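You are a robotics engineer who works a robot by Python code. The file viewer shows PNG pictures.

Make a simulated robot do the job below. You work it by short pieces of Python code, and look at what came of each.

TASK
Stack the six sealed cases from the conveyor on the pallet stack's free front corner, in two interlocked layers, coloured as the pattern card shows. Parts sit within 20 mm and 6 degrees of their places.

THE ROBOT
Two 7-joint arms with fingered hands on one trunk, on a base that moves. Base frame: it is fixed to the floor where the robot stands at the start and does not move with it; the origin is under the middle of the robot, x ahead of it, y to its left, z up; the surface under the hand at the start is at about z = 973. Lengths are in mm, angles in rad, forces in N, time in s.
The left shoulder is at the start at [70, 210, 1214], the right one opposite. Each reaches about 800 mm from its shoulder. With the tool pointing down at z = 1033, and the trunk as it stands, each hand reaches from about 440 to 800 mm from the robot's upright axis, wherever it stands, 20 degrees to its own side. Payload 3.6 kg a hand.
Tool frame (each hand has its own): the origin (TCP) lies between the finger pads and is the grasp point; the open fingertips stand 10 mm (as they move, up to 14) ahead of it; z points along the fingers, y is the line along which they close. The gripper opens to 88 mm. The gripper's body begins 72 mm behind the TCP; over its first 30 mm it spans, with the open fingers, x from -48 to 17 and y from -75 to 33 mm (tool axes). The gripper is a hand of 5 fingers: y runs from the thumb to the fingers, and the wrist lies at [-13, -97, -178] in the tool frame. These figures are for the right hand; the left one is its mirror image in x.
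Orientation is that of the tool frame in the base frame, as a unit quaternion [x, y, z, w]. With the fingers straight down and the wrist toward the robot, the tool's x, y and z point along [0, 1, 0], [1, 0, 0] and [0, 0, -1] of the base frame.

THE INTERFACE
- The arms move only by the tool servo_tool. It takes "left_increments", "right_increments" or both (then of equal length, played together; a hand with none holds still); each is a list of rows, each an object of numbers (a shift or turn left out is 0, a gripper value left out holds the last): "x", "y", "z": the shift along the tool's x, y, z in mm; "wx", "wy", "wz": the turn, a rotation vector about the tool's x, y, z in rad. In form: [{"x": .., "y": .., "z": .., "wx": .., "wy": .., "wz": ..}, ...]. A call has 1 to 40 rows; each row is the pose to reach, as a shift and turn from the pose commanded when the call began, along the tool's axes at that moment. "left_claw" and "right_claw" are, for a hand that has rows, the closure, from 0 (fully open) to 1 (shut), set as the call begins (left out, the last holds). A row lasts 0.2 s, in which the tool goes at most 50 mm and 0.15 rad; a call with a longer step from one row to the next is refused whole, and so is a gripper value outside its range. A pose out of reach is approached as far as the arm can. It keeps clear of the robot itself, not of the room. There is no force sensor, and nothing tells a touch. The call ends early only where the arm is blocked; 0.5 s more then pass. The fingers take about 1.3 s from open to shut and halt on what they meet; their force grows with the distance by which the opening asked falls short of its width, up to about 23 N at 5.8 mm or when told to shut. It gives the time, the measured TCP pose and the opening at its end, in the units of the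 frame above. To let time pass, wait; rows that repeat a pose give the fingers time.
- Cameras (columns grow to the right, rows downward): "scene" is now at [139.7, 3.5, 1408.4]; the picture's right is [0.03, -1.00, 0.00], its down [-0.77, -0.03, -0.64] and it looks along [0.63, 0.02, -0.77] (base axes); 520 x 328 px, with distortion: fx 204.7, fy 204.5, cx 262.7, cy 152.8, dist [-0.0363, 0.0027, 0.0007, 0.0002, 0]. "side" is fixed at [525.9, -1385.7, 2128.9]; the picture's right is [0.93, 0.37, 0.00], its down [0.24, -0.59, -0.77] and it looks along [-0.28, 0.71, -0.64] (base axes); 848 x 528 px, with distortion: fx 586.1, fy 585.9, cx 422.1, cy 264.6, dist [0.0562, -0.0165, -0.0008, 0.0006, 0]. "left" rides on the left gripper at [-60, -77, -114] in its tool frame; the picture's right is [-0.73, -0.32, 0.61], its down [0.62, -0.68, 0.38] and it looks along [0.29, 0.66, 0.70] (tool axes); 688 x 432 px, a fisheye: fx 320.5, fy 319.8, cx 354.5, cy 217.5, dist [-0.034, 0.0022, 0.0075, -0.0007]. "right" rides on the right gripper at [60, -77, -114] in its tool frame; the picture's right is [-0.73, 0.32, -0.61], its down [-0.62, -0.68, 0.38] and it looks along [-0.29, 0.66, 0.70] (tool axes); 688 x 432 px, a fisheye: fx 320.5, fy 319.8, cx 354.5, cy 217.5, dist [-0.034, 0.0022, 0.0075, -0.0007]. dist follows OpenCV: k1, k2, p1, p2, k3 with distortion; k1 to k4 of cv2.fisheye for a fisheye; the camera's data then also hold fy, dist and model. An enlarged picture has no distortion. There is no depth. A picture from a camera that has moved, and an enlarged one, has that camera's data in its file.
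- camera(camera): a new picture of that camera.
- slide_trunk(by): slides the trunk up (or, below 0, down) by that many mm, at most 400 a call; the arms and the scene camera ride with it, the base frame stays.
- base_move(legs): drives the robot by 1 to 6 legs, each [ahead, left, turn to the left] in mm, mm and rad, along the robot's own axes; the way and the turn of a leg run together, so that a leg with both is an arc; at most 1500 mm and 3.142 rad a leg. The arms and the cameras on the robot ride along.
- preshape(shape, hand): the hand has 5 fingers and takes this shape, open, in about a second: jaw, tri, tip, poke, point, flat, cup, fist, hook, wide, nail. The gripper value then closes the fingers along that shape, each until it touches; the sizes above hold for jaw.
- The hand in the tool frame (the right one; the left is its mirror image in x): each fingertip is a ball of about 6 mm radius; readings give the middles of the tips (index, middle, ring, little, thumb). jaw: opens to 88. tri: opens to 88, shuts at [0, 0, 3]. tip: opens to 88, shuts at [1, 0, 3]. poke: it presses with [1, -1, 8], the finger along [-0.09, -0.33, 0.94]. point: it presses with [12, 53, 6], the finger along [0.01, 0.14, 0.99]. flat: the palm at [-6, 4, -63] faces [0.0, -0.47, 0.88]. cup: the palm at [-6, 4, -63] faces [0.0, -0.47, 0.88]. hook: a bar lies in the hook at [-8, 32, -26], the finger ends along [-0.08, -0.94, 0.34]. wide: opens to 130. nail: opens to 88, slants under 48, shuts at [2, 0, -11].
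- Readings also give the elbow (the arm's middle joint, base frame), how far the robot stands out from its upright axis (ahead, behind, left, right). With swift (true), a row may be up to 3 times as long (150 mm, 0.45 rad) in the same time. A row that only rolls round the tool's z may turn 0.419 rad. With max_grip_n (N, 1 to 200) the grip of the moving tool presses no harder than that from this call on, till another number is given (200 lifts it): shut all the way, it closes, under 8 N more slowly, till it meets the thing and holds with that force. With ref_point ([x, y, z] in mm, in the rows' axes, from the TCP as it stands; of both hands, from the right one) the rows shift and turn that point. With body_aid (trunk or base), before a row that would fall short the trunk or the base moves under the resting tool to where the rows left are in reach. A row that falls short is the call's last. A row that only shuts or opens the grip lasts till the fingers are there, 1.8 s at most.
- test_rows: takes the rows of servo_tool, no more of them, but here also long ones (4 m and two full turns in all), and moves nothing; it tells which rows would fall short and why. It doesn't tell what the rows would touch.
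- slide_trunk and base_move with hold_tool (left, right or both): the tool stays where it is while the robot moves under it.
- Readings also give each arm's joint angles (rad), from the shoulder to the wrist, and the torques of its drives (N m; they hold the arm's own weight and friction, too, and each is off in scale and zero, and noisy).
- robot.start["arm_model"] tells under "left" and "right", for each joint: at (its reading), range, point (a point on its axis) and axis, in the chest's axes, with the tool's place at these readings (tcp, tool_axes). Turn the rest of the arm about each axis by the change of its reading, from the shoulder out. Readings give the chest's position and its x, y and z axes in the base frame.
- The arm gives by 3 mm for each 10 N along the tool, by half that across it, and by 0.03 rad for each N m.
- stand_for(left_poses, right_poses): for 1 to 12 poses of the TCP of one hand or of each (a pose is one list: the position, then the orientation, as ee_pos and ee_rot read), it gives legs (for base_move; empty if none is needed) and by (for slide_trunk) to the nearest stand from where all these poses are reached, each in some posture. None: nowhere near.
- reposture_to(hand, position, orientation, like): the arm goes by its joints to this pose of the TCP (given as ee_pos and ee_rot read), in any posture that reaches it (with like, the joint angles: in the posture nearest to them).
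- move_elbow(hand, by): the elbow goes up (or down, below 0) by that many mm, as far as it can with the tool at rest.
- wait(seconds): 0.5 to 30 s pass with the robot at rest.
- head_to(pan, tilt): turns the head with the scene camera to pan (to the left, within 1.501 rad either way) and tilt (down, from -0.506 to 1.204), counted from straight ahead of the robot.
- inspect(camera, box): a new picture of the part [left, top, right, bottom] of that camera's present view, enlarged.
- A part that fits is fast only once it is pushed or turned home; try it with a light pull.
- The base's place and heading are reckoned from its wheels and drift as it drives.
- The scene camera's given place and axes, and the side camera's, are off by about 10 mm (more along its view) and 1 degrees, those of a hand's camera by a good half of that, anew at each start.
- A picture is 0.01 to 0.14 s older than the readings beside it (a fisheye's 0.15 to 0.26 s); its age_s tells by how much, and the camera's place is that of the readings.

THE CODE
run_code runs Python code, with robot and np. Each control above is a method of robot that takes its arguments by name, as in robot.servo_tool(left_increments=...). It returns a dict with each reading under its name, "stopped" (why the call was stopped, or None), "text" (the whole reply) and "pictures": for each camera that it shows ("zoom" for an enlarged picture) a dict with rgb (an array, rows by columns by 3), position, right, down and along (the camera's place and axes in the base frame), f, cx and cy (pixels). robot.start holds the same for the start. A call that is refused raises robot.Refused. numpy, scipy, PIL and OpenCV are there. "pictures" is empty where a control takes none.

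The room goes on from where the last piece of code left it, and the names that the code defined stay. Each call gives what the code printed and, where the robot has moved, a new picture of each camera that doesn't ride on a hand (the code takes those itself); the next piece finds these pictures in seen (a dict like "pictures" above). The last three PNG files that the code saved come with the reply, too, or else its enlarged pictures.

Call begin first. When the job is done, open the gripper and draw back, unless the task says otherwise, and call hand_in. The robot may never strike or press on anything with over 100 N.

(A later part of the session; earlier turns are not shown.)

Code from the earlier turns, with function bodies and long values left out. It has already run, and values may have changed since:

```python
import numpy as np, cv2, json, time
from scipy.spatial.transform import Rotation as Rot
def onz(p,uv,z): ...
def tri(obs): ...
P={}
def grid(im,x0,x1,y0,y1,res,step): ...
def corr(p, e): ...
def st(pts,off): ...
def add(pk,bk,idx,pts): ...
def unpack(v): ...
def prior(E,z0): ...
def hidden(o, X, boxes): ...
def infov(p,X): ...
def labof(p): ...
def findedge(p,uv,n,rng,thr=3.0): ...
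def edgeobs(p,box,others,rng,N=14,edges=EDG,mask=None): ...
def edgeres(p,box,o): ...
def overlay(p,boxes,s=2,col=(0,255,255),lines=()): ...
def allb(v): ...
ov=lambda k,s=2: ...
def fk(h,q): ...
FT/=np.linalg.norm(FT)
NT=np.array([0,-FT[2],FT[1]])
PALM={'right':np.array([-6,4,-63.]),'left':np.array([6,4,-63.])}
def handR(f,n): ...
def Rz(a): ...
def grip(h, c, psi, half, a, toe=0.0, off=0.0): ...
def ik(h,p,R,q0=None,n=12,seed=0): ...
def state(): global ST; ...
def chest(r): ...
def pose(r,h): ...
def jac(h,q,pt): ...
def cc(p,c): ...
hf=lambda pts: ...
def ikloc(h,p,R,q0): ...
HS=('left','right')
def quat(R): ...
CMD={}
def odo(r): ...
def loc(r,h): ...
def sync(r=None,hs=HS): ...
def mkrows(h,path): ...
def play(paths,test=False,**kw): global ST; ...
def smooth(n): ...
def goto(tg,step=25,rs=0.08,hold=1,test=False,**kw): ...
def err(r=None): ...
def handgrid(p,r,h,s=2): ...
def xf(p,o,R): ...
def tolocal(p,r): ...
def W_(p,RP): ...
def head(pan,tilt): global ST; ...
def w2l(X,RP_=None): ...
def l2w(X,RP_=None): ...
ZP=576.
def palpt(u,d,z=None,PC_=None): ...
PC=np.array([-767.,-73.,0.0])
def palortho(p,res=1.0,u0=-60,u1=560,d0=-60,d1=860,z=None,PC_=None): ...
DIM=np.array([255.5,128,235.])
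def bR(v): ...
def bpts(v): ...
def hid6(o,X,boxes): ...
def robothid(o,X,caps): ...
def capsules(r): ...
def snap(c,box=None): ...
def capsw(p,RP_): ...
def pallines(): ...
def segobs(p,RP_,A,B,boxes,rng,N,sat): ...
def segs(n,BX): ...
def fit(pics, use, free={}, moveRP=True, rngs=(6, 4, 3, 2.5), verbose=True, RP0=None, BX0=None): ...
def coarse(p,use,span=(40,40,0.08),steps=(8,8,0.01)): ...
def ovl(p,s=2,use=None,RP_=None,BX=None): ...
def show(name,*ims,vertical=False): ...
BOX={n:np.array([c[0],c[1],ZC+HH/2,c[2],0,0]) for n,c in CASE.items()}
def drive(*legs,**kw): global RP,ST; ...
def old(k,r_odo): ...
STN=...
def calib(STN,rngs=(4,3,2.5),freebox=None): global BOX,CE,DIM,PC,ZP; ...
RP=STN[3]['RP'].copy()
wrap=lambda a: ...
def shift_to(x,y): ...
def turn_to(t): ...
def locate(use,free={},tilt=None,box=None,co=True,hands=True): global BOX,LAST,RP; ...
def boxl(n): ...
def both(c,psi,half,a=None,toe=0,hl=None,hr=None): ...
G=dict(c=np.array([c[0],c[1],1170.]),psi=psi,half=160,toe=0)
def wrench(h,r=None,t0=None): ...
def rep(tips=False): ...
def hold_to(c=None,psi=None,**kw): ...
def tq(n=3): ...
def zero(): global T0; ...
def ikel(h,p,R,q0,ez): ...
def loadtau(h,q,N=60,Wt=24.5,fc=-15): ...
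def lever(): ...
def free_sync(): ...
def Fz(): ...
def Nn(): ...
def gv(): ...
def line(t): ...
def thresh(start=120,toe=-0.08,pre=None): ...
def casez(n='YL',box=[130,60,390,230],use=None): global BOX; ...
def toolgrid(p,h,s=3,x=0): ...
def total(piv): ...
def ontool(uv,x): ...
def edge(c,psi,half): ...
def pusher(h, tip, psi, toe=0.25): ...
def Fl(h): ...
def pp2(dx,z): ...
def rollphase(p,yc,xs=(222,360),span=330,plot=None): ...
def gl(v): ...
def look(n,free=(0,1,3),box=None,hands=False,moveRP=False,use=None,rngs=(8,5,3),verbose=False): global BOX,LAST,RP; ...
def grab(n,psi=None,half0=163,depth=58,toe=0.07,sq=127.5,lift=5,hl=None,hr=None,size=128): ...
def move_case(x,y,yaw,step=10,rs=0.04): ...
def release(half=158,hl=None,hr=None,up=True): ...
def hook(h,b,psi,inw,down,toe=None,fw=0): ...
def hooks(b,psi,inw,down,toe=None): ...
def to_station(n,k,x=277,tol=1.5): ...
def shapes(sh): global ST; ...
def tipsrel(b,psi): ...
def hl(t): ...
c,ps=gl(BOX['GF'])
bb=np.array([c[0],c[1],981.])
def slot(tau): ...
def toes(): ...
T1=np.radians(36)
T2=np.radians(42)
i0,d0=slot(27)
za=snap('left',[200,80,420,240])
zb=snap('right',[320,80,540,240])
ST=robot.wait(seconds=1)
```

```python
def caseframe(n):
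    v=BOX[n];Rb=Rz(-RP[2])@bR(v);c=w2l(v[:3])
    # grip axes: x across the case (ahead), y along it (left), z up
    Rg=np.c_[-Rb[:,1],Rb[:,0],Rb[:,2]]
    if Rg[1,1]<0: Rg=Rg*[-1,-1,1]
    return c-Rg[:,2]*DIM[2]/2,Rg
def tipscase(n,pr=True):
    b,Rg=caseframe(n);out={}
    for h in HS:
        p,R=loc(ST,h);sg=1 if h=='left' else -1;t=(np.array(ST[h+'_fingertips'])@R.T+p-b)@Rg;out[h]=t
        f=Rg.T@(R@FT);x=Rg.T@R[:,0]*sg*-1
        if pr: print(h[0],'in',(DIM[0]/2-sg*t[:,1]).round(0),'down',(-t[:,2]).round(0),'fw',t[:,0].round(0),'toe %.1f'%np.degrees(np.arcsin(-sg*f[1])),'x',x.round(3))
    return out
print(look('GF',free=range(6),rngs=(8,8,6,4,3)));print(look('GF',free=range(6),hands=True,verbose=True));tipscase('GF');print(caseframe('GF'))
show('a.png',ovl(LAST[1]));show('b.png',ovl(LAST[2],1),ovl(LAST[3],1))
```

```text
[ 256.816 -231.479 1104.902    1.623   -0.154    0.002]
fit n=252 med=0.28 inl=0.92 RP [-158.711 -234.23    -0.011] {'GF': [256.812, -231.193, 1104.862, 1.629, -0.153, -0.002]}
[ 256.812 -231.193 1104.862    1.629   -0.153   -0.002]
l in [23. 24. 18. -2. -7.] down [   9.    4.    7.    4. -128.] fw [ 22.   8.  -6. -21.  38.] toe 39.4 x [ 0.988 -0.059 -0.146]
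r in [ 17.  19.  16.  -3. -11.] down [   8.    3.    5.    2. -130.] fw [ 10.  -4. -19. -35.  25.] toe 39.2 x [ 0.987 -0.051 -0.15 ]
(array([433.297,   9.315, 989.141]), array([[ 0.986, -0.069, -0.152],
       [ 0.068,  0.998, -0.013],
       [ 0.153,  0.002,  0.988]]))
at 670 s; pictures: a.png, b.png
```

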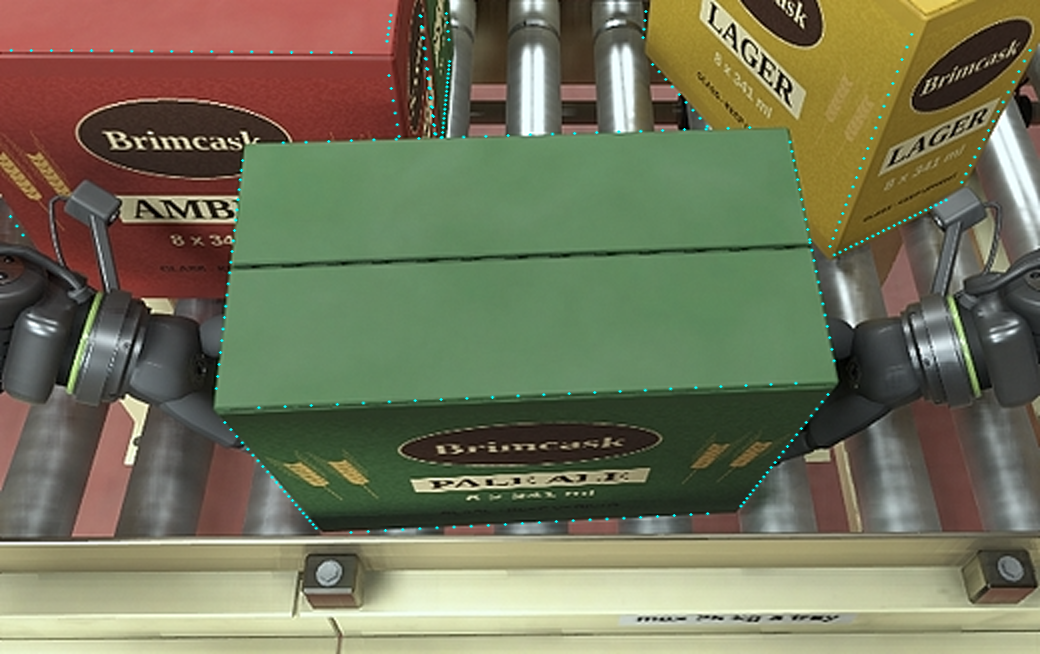

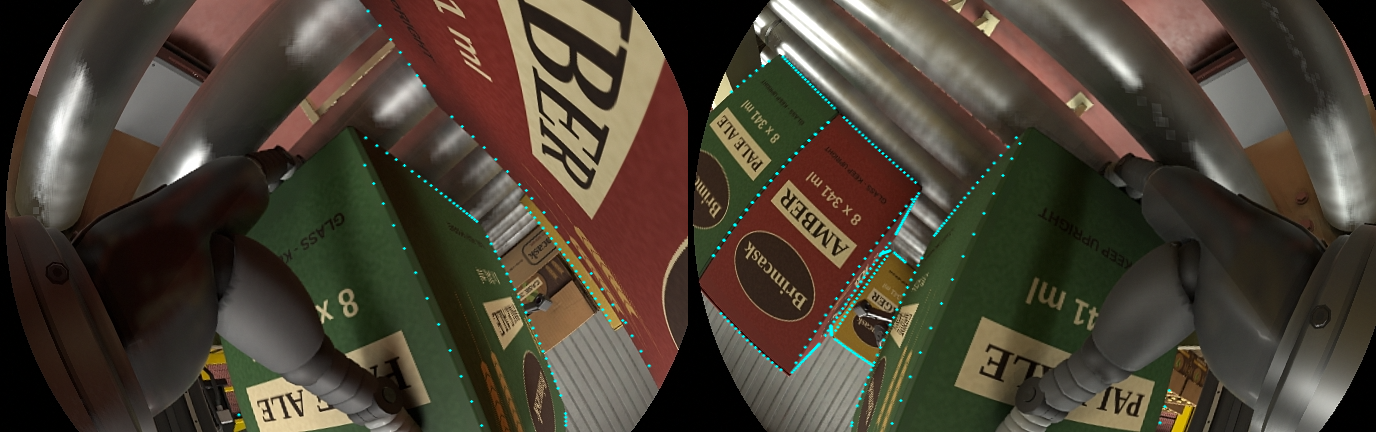

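```python
TIPWW={'right':np.array([-9,71.5,-11.5]),'left':np.array([9,71.5,-11.5])}
def adj(din=0,dtoe=0,hs=HS,psi=None):
    psi=G['psi'] if psi is None else psi;out={}
    for h in hs:
        p,R=CMD[h];sg=1 if h=='left' else -1;tip=p+R@TIPWW[h];Rr=Rot.from_rotvec(Rz(psi)@[-sg*np.radians(dtoe),0,0]).as_matrix()
        out[h]=(tip+Rz(psi)@[0,-sg*din,0]+Rr@(p-tip),Rr@R)
    return out
def rigid(d=(0,0,0),w=(0,0,0),piv=None,step=10,rs=0.03,hold=2,test=False):
    d=np.array(d,float);w=np.array(w,float)
    piv=np.mean([CMD[h][0]+CMD[h][1]@TIPWW[h] for h in HS],0) if piv is None else np.array(piv,float)
    k=min(40-hold,max(1,int(np.ceil(np.linalg.norm(d)/step)),int(np.ceil(np.linalg.norm(w)/rs))));paths={h:[] for h in HS}
    for t in list(smooth(k))+[1]*hold:
        Rr=Rot.from_rotvec(w*t).as_matrix()
        for h in HS: p,R=CMD[h];paths[h].append((piv+d*t+Rr@(p-piv),Rr@R))
    tr=play(paths,test=True)
    if test or not tr['text'].startswith('every row'): print('TEST',tr['text'][:300]);return False
    play(paths);G['psi']+=w[2];return not ST['stopped']
def carrypose(n,b,Rg):
    # set BOX[n] from bottom middle and grip axes in the robot frame
    Rb=Rz(RP[2])@np.c_[Rg[:,1],-Rg[:,0],Rg[:,2]];e=Rot.from_matrix(Rb).as_euler('ZYX')
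    BOX[n]=np.r_[l2w(b+Rg[:,2]*DIM[2]/2),e[0],e[2],e[1]]
def handmid():
    (pl,Rl),(pr,Rr)=loc(ST,'left'),loc(ST,'right');tl=pl+Rl@TIPWW['left'];tr=pr+Rr@TIPWW['right']
    y=(tl-tr)/np.linalg.norm(tl-tr);x=Rr[:,0]-Rl[:,0];x-=y*(x@y);x/=np.linalg.norm(x)
    return (tl+tr)/2,np.c_[x,y,np.cross(x,y)]
def bind(n):
    b,Rg=caseframe(n);m,Rm=handmid();G['rel']=(Rm.T@(b-m),Rm.T@Rg);G['n']=n
def track(pr=True):
    n=G['n'];m,Rm=handmid();carrypose(n,m+Rm@G['rel'][0],Rm@G['rel'][1]);v=look(n,free=range(6),rngs=(8,6,4,3));bind(n)
    b,Rg=caseframe(n)
    if pr: print('case bottom',b.round(1),'yaw %.3f lean %.3f tilt %.3f'%(np.arctan2(-Rg[0,1],Rg[1,1]),Rg[0,2],Rg[1,2]),'rel',G['rel'][0].round(1),Rot.from_matrix(G['rel'][1]).as_rotvec().round(3));tipscase(n)
bind('GF');print(G['rel'])
goto(adj(3,-2),step=3,hold=2);line('p1');print(toes())
goto(adj(3,-1.5),step=3,hold=2);line('p2');print(toes())
rigid([0,0,10],step=3);line('up10')
rigid([0,0,12],step=3);line('up22');track()
```

```text
(array([-2.807,  1.851,  7.202]), array([[ 0.987, -0.055, -0.148],
       [ 0.055,  0.998, -0.008],
       [ 0.148, -0.   ,  0.989]]))
   p1 N [11.4, 12.7] Fz [-5.3, 4.3] give [0.2 4.5 1. ] t 671.3
[38.4, 37.6]
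   p2 N [19.6, 20.4] Fz [-2.7, 3.9] give [-0.1  8.  -0.1] t 672.7
[38.4, 37.1]
   up10 N [22.3, 20.3] Fz [15.2, 22.4] give [ 1.   8.9 -5. ] t 674.5
   up22 N [21.8, 18.8] Fz [21.6, 25.1] give [ 1.7  8.9 -6. ] t 676.3
case bottom [ 435.6    9.2 1003.7] yaw 0.053 lean -0.168 tilt -0.008 rel [-2.1  0.3  6.9] [-0.003 -0.152  0.044]
l in [20. 21. 17. -4. -6.] down [   9.    6.    6.    3. -129.] fw [ 20.   4.  -8. -23.  36.] toe 38.0 x [ 0.987 -0.041 -0.155]
r in [19. 21. 18. -1. -3.] down [   6.    7.    6.    1. -131.] fw [ 11.  -4. -18. -34.  25.] toe 36.9 x [ 0.988 -0.031 -0.149]
at 676 s; pictures: scene, side, 773_zoom.png
```

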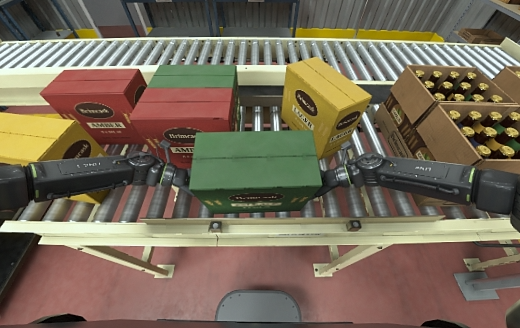

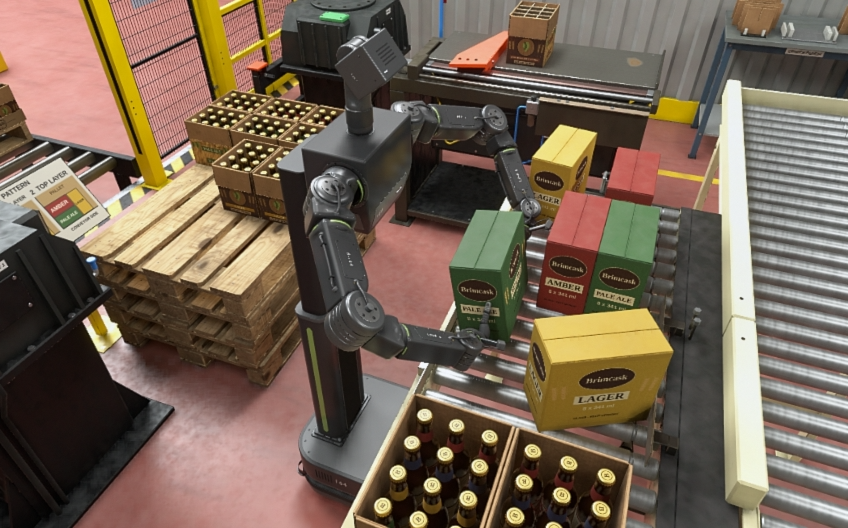

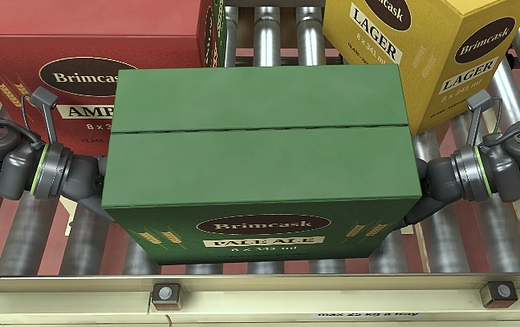

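```python
rigid([0,0,30],step=6);rigid([-25,0,0],step=6)
rigid(w=Rz(G['psi'])@[0,0.165,0],rs=0.025);line('upright');track()
ST=robot.wait(seconds=10);line('waited');track()
drive([0,50,0]);line('left');drive([0,-50,0]);line('right');track()
show('a.png',snap('side',[420,160,640,360])['rgb'])
```

```text
upright N [22.4, 20.5] Fz [19.8, 25.9] give [ 0.2  8.4 -7.2] t 682.5
case bottom [ 411.2    9.4 1033.2] yaw 0.060 lean 0.001 tilt -0.007 rel [-0.9  1.1  7.7] [-0.005 -0.154  0.045]
l in [22. 22. 18. -3. -5.] down [   8.    7.    5.    3. -129.] fw [ 18.   3.  -9. -24.  37.] toe 37.9 x [ 0.987 -0.047 -0.157]
r in [19. 21. 18. -2. -5.] down [   9.    8.    6.    1. -130.] fw [  8.  -5. -19. -34.  24.] toe 36.8 x [ 0.988 -0.043 -0.151]
   waited N [23.3, 21.3] Fz [21.7, 26.4] give [ 0.2  8.4 -7.4] t 692.7
case bottom [ 411.1    9.3 1033. ] yaw 0.057 lean 0.007 tilt -0.007 rel [-1.1  0.9  7.6] [-0.003 -0.146  0.042]
l in [21. 22. 18. -4. -5.] down [   8.    7.    6.    3. -129.] fw [ 18.   3.  -9. -24.  35.] toe 37.9 x [ 0.988 -0.041 -0.149]
r in [19. 21. 17. -2. -4.] down [   9.    8.    6.    1. -130.] fw [  9.  -4. -18. -34.  24.] toe 36.6 x [ 0.989 -0.038 -0.141]
drive None odo step [ 1.5 46.6] -0.005 RP [-156.655 -187.608   -0.016]
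   left N [22.8, 20.8] Fz [21.8, 25.7] give [ 0.8  9.  -8. ] t 695.7
drive None odo step [ -3.2 -47.2] 0.007 RP [-160.602 -234.748   -0.01 ]
   right N [24.2, 21.9] Fz [20.3, 26.1] give [ 3.3  9.9 -7.6] t 698.7
case bottom [ 412.9    8.6 1032.8] yaw 0.051 lean 0.008 tilt -0.008 rel [-2.3  0.9  7.4] [-0.006 -0.147  0.046]
l in [20. 20. 16. -5. -6.] down [   8.    6.    7.    3. -130.] fw [ 20.   5.  -8. -22.  37.] toe 37.9 x [ 0.988 -0.038 -0.15 ]
r in [17. 19. 15. -4. -6.] down [   9.    8.    7.    1. -130.] fw [ 10.  -4. -18. -33.  24.] toe 36.6 x [ 0.989 -0.033 -0.142]
at 699 s; pictures: scene, side, a.png
```

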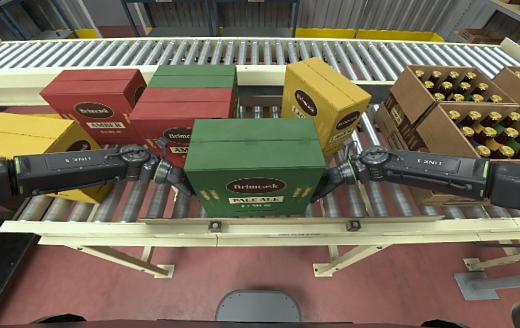

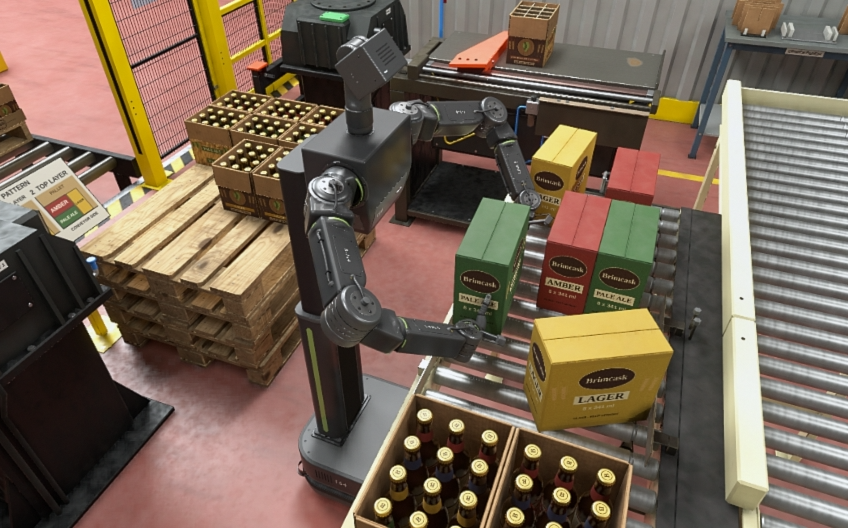

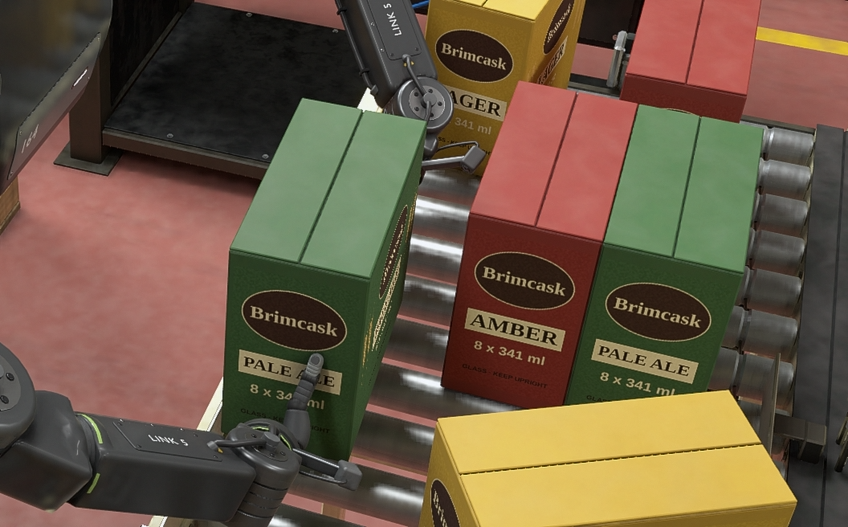

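```python
R3=STN[2]['RP'];s3=W_(old('S3',[-292.3,4.1,3.087]),R3);l3=W_(old('L3',[-292.3,4.1,3.087]),R3);r3=W_(old('R3',[-292.3,4.1,3.087]),R3);d0_=old('D0',None)
print('knob',tri([(s3,(202.5,153.5)),(d0_,(91,260)),(l3,(455,245)),(r3,(834-688,143))]))
print('plate corner',tri([(s3,(199,176)),(d0_,(110,290))]))
print('plate other',onz(s3,[(84,171)],tri([(s3,(199,176)),(d0_,(110,290))])[0][2]))
print('base',onz(s3,[(222.5,232),(136.5,228),(233,168.5)],10))
print('block top corner',tri([(s3,(163,113)),(d0_,(37,207))]))
sd=snap('side',[0,170,200,440]);show('a.png',sd['rgb']);show('b.png',cv2.resize(P['S3']['rgb'][40:250,50:260],None,fx=4,fy=4,interpolation=cv2.INTER_CUBIC))
show('c.png',cv2.resize(P['L3']['rgb'][110:400,230:540],None,fx=3,fy=3,interpolation=cv2.INTER_CUBIC))
print(PC)
```

```text
knob (array([-1138.999,  -325.026,   822.788]), [2.9, 1.0, 3.6, 1.7])
plate corner (array([-1073.375,  -347.48 ,   721.683]), [4.1, 4.1])
plate other [[-1062.41   -972.936   721.683]]
base [[-1064.667  -314.537    10.   ]
 [-1053.337  -995.308    10.   ]
 [-1695.045  -324.049    10.   ]]
block top corner (array([-1105.838,  -421.991,  1102.197]), [11.9, 11.9])
[-762.653  -80.651    0.011]
at 699 s; pictures: a.png, b.png, c.png
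```

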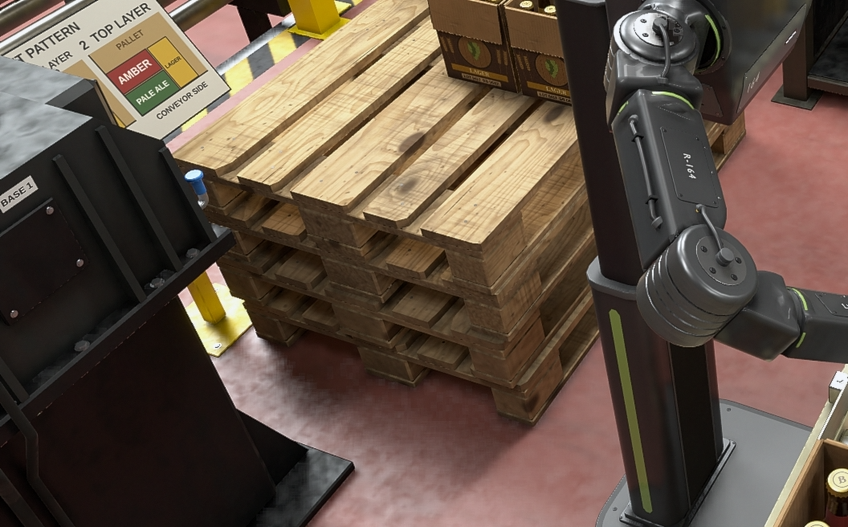

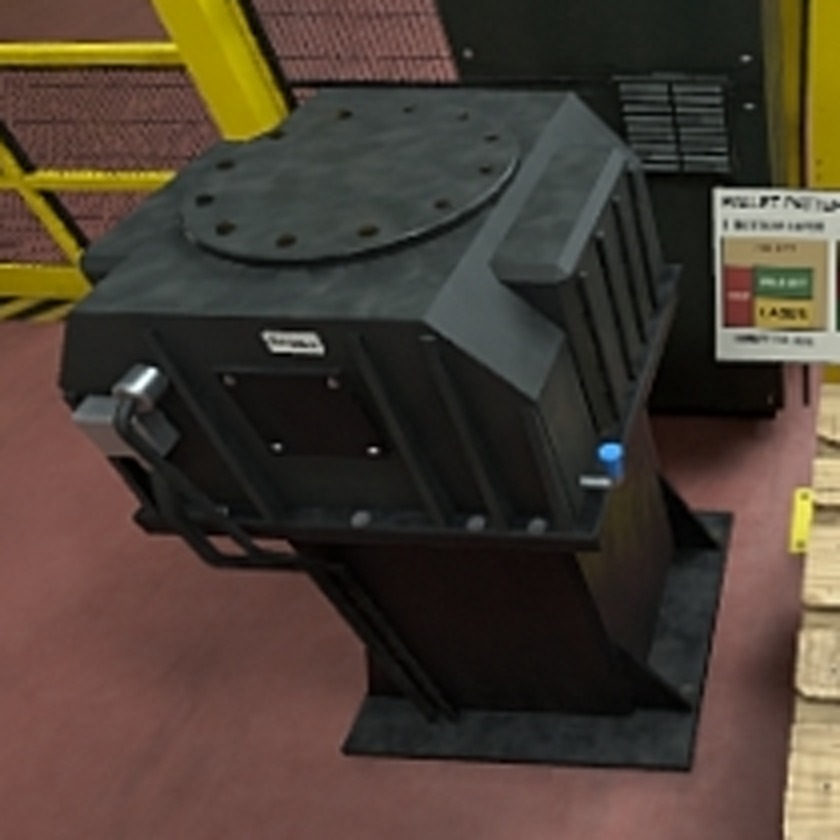

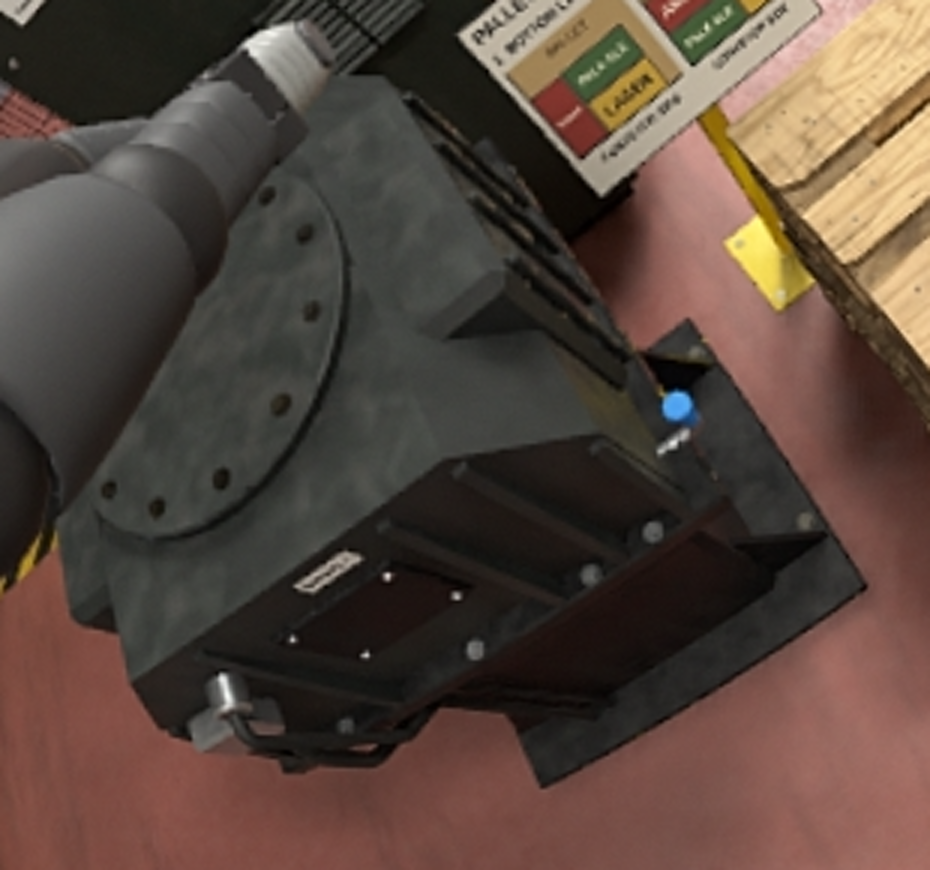

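```python
goto(adj(1,-0.5),step=3,hold=2);line('press')
rigid([0,0,50],step=8);line('lifted')
drive([-180,0,0]);line('back');track()
drive([0,0,1.2]);line('turn');track()
```

```text
press N [27.6, 24.0] Fz [20.4, 25.3] give [ 3.7 10.9 -7.7] t 699.9
   lifted N [31.5, 28.6] Fz [16.8, 24.9] give [ 3.7 10.4 -6.8] t 702.3
drive None odo step [-179.8   -1.3] -0.001 RP [-340.414 -234.355   -0.01 ]
   back N [30.2, 28.3] Fz [21.4, 25.7] give [ 4.3 11.2 -8.1] t 704.7
case bottom [ 413.5   10.2 1083.5] yaw 0.042 lean 0.028 tilt -0.006 rel [-2.6  0.8  8.5] [-0.008 -0.131  0.041]
l in [19. 20. 17. -4. -6.] down [  10.    7.    6.    4. -128.] fw [ 20.   4.  -8. -23.  38.] toe 37.8 x [ 0.991 -0.032 -0.131]
r in [17. 19. 16. -2. -6.] down [  10.    9.    7.    3. -129.] fw [ 11.  -3. -17. -32.  27.] toe 36.4 x [ 0.991 -0.028 -0.131]
drive None odo step [0.  2.8] 1.205 RP [-340.34  -231.554    1.171]
   turn N [32.7, 29.8] Fz [18.9, 24.2] give [ 1.6 11.1 -7.4] t 720.2
case bottom [ 410.8    8.8 1083.1] yaw 0.047 lean 0.002 tilt -0.010 rel [-2.8 -0.5  7.5] [ 0.    -0.153  0.04 ]
l in [19. 19. 15. -6. -7.] down [  10.    7.    6.    4. -129.] fw [ 19.   4.  -8. -23.  37.] toe 38.0 x [ 0.987 -0.036 -0.154]
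r in [18. 20. 17. -0. -2.] down [   9.    7.    6.   -1. -130.] fw [ 11.  -3. -17. -32.  27.] toe 36.0 x [ 0.988 -0.027 -0.151]
at 720 s; pictures: scene, side, 798_zoom.png, 801_zoom.png
```

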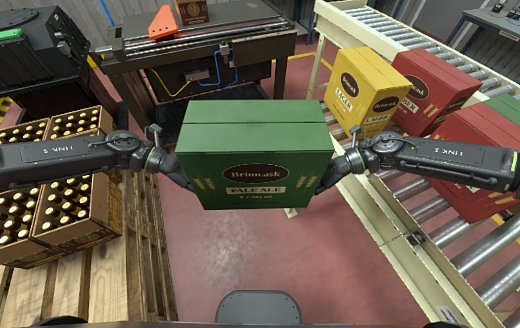

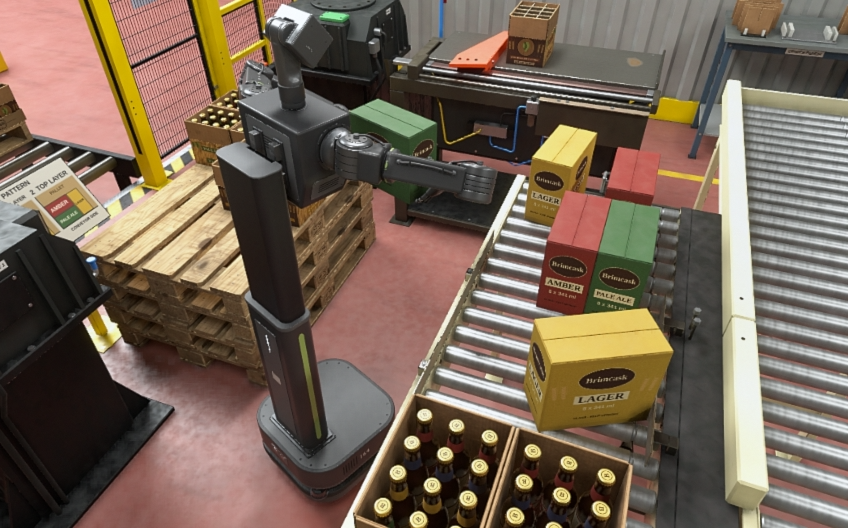

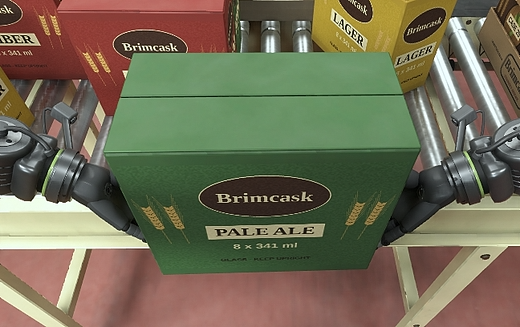

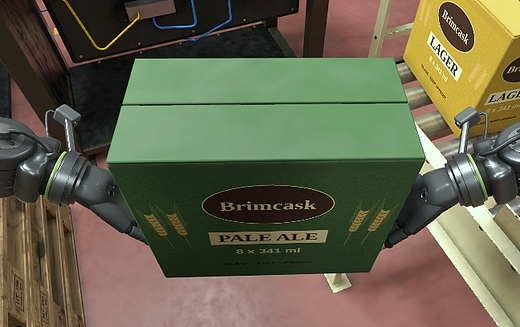

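```python
goto(adj(-1.3,0),step=3,hold=2);line('ease')
def carry(fn,*a):
    # base or trunk move with the case in hand; keeps the case's estimate with the robot
    fn(*a);n=G['n'];m,Rm=handmid();carrypose(n,m+Rm@G['rel'][0],Rm@G['rel'][1])
carry(turn_to,np.radians(140));line('turned');track()
def locpal(views=((0,0.9),),co=True,extra=[],held=None,verbose=True):
    global RP,LAST
    pics=[]
    for pan,tilt in views: head(pan,tilt);pics.append(snap('scene'))
    use=['pal']+extra
    def keep(R_new):
        global RP
        if held: 
            v=BOX[held];c=w2l(v[:3]);BOX[held]=np.r_[l2w(c,R_new),v[3]+R_new[2]-RP[2],v[4:]]
        RP=R_new
    if co: keep(coarse(pics[0],use,span=(32,32,0.06)))
    R_,_=fit(pics,use,rngs=(5,4,3,2.5),verbose=verbose);keep(R_);LAST=pics;return pics
pics=locpal(views=((0.7,0.9),(-0.3,0.8),(0,0.9)),held='GF')
show('a.png',ovl(pics[0],1.5,use=['pal']),ovl(pics[1],1.5,use=['pal']),ovl(pics[2],1.5,use=['pal','GF']),vertical=True)
```

```text
ease N [29.1, 26.3] Fz [19.5, 24.0] give [ 1.2 10.3 -6.7] t 721.3
drive None odo step [-1.1  0.5] 1.321 RP [-341.251 -232.342    2.466]
   turned N [28.6, 27.8] Fz [18.7, 23.6] give [ 1.6  9.5 -7. ] t 738.2
case bottom [ 408.9   12.1 1083.6] yaw 0.048 lean 0.009 tilt -0.014 rel [-4.4  1.3  7.3] [ 0.002 -0.147  0.045]
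l in [21. 21. 17. -4. -6.] down [   8.    7.    6.    4. -128.] fw [ 23.   7.  -6. -21.  39.] toe 38.1 x [ 0.989 -0.034 -0.144]
r in [16. 19. 15. -2. -4.] down [   9.    7.    6.   -1. -130.] fw [ 12.  -2. -16. -31.  29.] toe 35.8 x [ 0.989 -0.027 -0.148]
fit n=121 med=0.24 inl=0.89 RP [-344.385 -237.732    2.46 ] {}
at 743 s; pictures: scene, side, a.png
```

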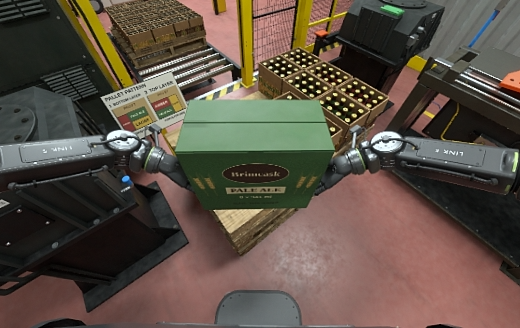

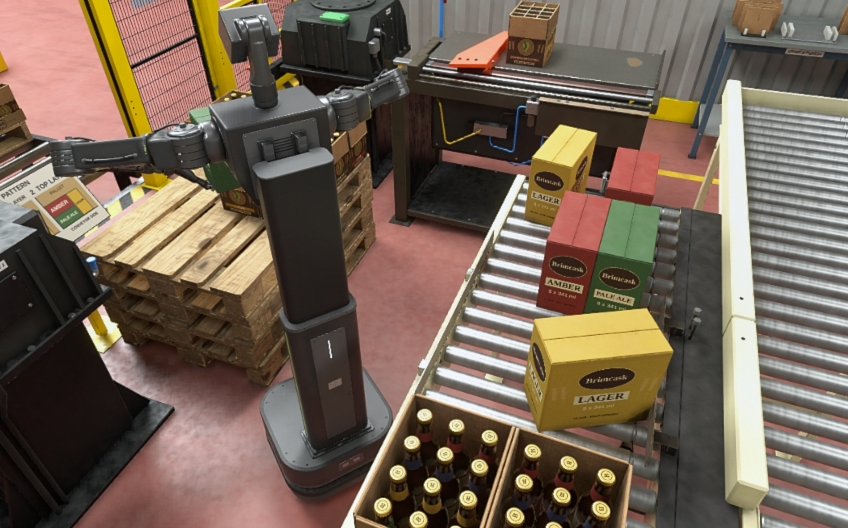

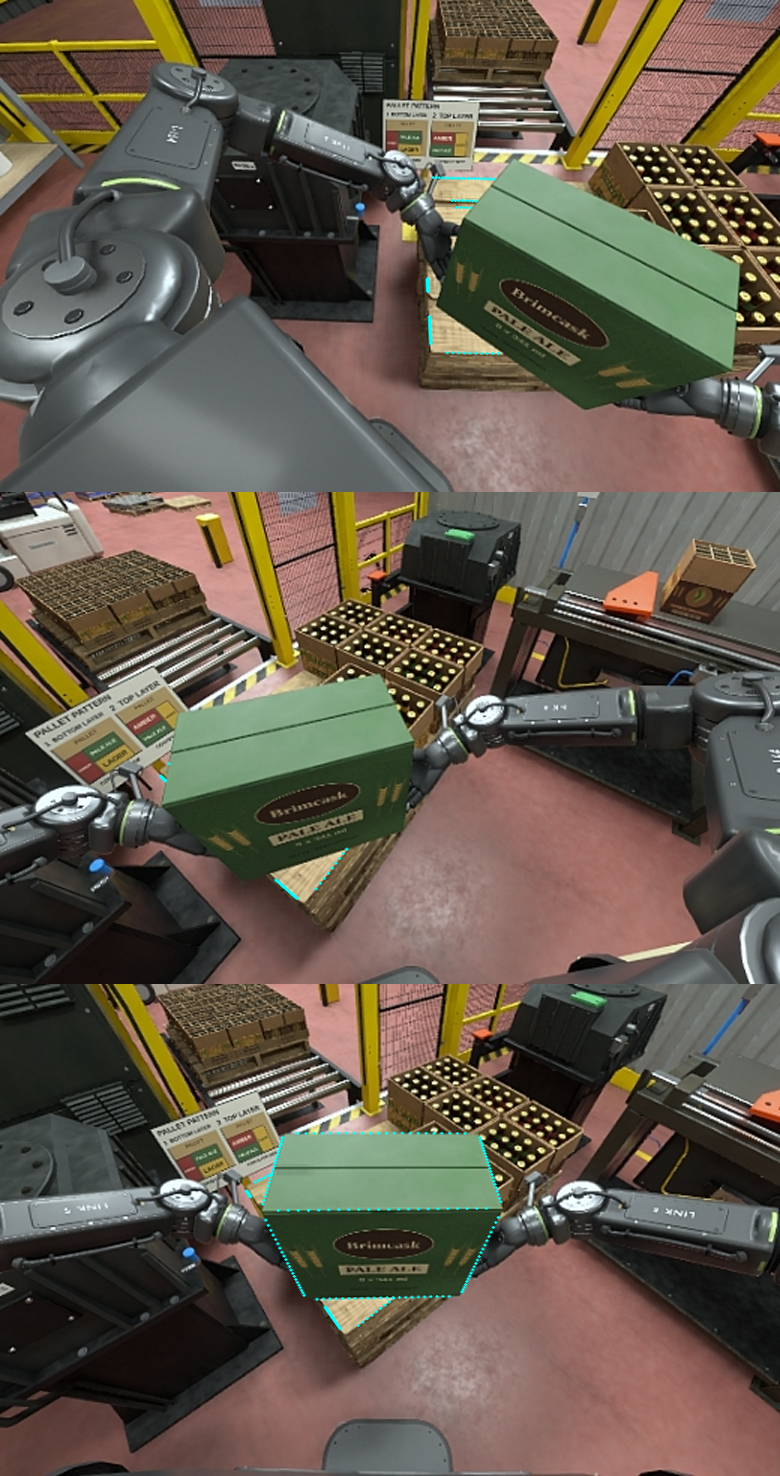

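```python
def palcoord(X):
    d=Rz(PC[2]).T@(np.array(X[:3],float)-[PC[0],PC[1],0]);return np.array([d[1],-d[0]])
def casepal(n):
    v=BOX[n];b=v[:3]-bR(v)[:,2]*DIM[2]/2
    return np.r_[palcoord(b).round(1),round(b[2],1),round(np.degrees((v[3]-PC[2]-np.pi/2+np.pi/2)%np.pi-np.pi/2),1),np.degrees(v[4:]).round(1)]
def trunk(by):
    global ST
    z0=np.mean([loc(ST,h)[0][2] for h in HS]);ST=robot.slide_trunk(by=float(by))
    dz=np.mean([loc(ST,h)[0][2] for h in HS])-z0
    if abs(dz-by)<3: dz=by
    for h in HS: CMD[h]=(CMD[h][0]+[0,0,dz],CMD[h][1])
    print('trunk',ST['stopped'],round(dz,1),ST['chest position'][2])
def over(u,d):
    v=BOX[G['n']];b=v[:3]-bR(v)[:,2]*DIM[2]/2;return Rz(RP[2]).T@((palpt(u,d)-b)*[1,1,0])
def armsworld():
    o,Ro=odo(ST);cp,cR=chest(ST)
    for h in HS:
        pts=fk(h,ST[h+'_joint angles'])[2];print(h,'elbow',l2w(Ro.T@(cp+cR@pts[3]-o)).round(),'wrist',l2w(Ro.T@(cp+cR@pts[5]-o)).round())
carry(rigid,[30,0,0]);line('out');d=over(60,40);print(d)
carry(drive,[d[0],d[1],0]);line('there');pics=locpal(views=((0.6,0.9),(0,0.9)),held='GF',co=False);track();print(casepal('GF'));armsworld()
```

```text
out N [25.9, 23.4] Fz [19.2, 23.8] give [ 1.3  9.8 -8.5] t 744.1
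[ 54.152 108.497   0.   ]
drive None odo step [ 51.5 104.3] 0.004 RP [-450.065 -286.354    2.464]
   there N [25.8, 23.8] Fz [21.3, 26.4] give [ 4.6  9.7 -7.6] t 749.7
fit n=118 med=0.24 inl=0.98 RP [-446.652 -279.992    2.478] {}
case bottom [ 441.2   11.2 1082.6] yaw 0.043 lean 0.011 tilt -0.013 rel [-4.6  1.1  6.7] [ 0.01  -0.145  0.036]
l in [21. 21. 18. -5. -6.] down [  10.    8.    8.    5. -129.] fw [ 21.   6.  -6. -22.  38.] toe 37.8 x [ 0.989 -0.033 -0.143]
r in [16. 18. 16. -3. -2.] down [   8.    6.    4.   -3. -132.] fw [ 13.  -0. -14. -28.  29.] toe 35.7 x [ 0.989 -0.027 -0.146]
[  63.9   37.9 1082.6  -36.1    0.6   -0.8]
left elbow [-931. -489. 1357.] wrist [-999. -242. 1214.]
right elbow [-377.  237. 1353.] wrist [-636.  232. 1217.]
at 752 s; pictures: scene, side, 822_zoom.png
```

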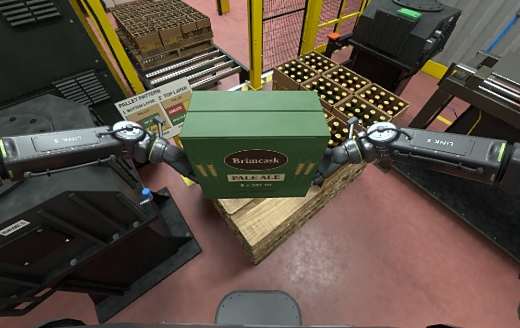

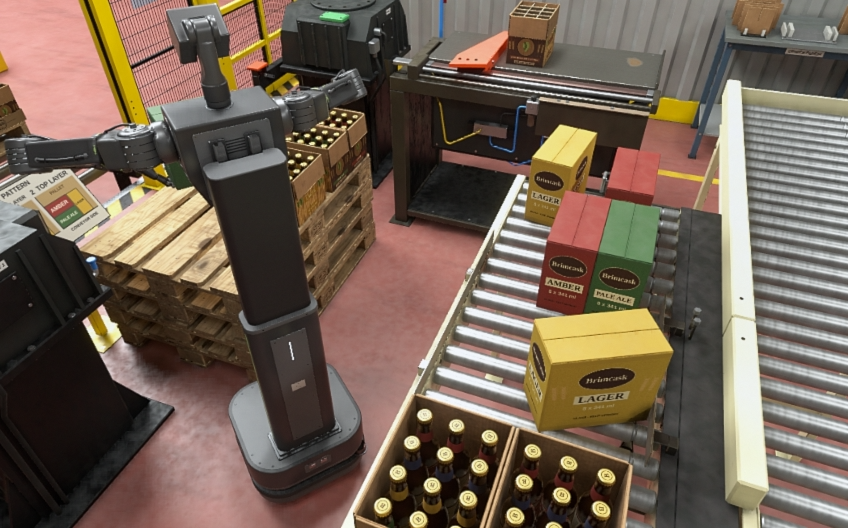

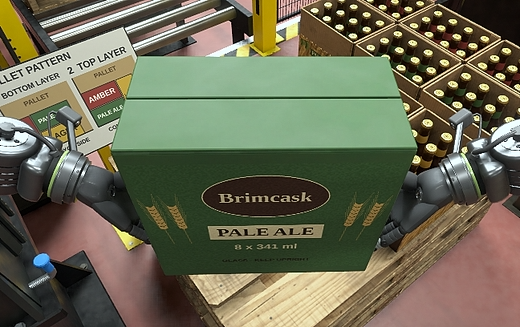

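```python
carry(trunk,-300);line('down');carry(trunk,-150);line('down')
pics=locpal(views=((0.5,0.9),(-0.5,0.9),(0,0.9)),held='GF',co=False);track();print(casepal('GF'));armsworld()
show('a.png',ovl(pics[0],1.5,use=['pal']),ovl(pics[1],1.5,use=['pal']),ovl(pics[2],1.5,use=['pal','GF']),vertical=True)
show('b.png',ovl(snap('left'),1,use=['pal']),ovl(snap('right'),1,use=['pal']))
```

```text
trunk None -300 1099.0
   down N [25.9, 23.6] Fz [17.9, 23.7] give [ 2.1 10.5 -6.3] t 756.7
trunk None -150 949.3
   down N [26.4, 24.1] Fz [19.3, 23.4] give [ 2.5 10.6 -7.5] t 759.4
fit n=281 med=0.25 inl=0.93 RP [-444.22  -276.031    2.484] {}
case bottom [439.3  11.3 632.4] yaw 0.045 lean 0.005 tilt -0.013 rel [-3.7  2.   6.2] [ 0.015 -0.151  0.047]
l in [21. 21. 19. -4. -5.] down [   9.    8.    6.    4. -128.] fw [ 21.   6.  -6. -22.  38.] toe 37.8 x [ 0.988 -0.038 -0.149]
r in [15. 17. 14. -2. -5.] down [   6.    4.    2.   -4. -133.] fw [ 11.  -2. -16. -31.  27.] toe 35.7 x [ 0.988 -0.029 -0.152]
[ 64.5  35.6 632.4 -35.7   0.3  -0.7]
left elbow [-924. -489.  908.] wrist [-994. -244.  765.]
right elbow [-376.  240.  904.] wrist [-635.  234.  769.]
at 764 s; pictures: scene, side, a.png, b.png
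```

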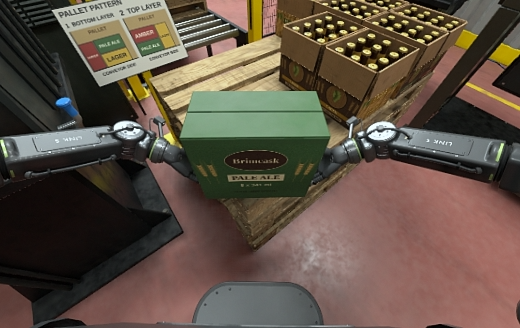

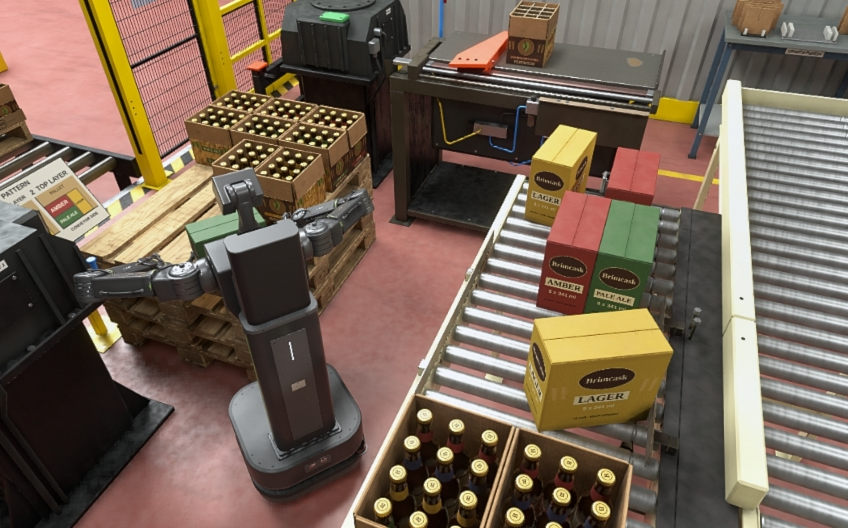

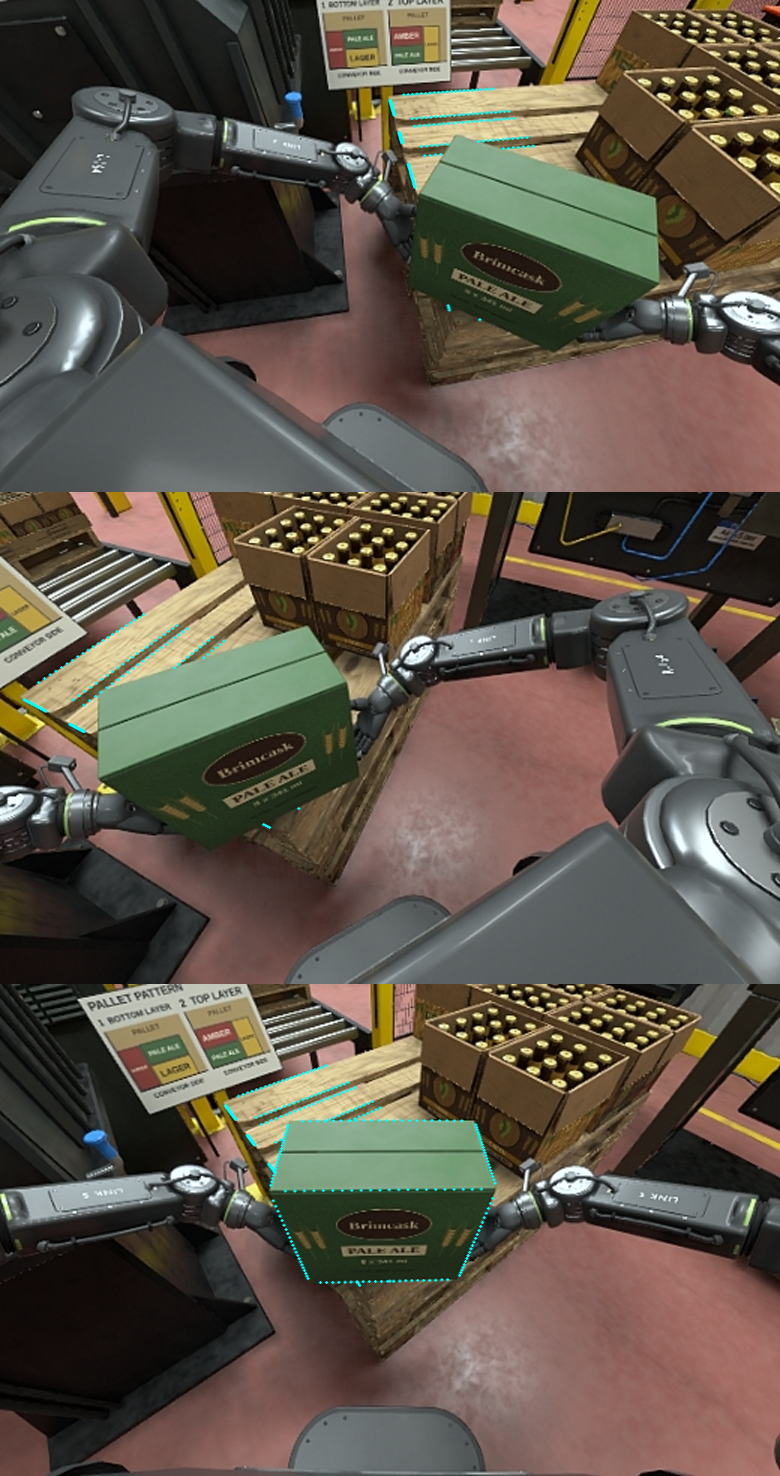

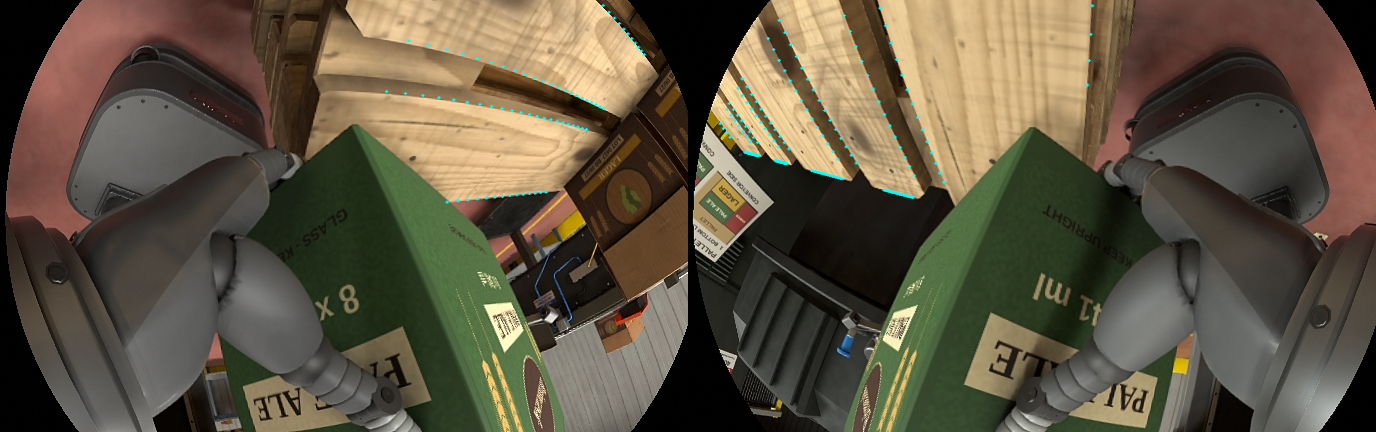

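```python
def tipspal():
    for h in HS:
        p,R=loc(ST,h);print(h,[palcoord(l2w(p+R@np.array(t))).round().tolist() for t in ST[h+'_fingertips'][:4]])
carry(rigid,over(59,41)+[0,0,-35]);tipspal();print(casepal('GF'))
def setdown(zs,margin=6):
    b,_=caseframe(G['n']);carry(lambda d:rigid(d,step=5),[0,0,zs+margin-b[2]]);line('near');f0=np.mean(Fz())
    for i in range(9):
        carry(lambda d:rigid(d,step=3,hold=1),[0,0,-3]);line('lower')
        if ST['stopped'] or np.mean(Fz())<f0-19:break
setdown(ZP);track();print(casepal('GF'))
```

```text
left [[-18.0, 121.0], [-27.0, 109.0], [-37.0, 101.0], [-63.0, 101.0]]
right [[155.0, -14.0], [145.0, -24.0], [140.0, -37.0], [144.0, -59.0]]
[ 56.5  42.3 597.2 -35.5   0.3  -1.1]
   near N [25.1, 22.3] Fz [22.7, 25.7] give [ 1.8 10.2 -8. ] t 767.4
   lower N [23.0, 21.1] Fz [21.0, 28.2] give [ 1.3 10.1 -7.9] t 768.2
   lower N [25.0, 22.5] Fz [21.4, 23.2] give [ 1.5 10.9 -5.8] t 769.2
   lower N [27.1, 25.3] Fz [17.4, 12.1] give [ 1.7 10.4 -5.1] t 770.2
   lower N [25.9, 26.1] Fz [10.1, 4.7] give [ 2.3 11.7 -3.4] t 771.2
   lower N [27.1, 29.1] Fz [4.4, -0.4] give [ 1.8 10.9 -1.1] t 772.2
case bottom [440.1  20.  575.8] yaw 0.042 lean 0.002 tilt -0.003 rel [-4.7  1.9  9.6] [ 0.005 -0.154  0.037]
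l in [19. 20. 17. -4. -6.] down [  11.   10.    8.    5. -127.] fw [ 21.   6.  -7. -22.  38.] toe 37.7 x [ 0.989 -0.027 -0.148]
r in [15. 16. 14. -4. -4.] down [  10.    9.    7.   -1. -129.] fw [ 13.  -1. -15. -28.  31.] toe 35.3 x [ 0.987 -0.017 -0.158]
[ 58.1  41.6 575.8 -35.9   0.1  -0.1]
at 772 s; pictures: scene, side, 852_zoom.png
```

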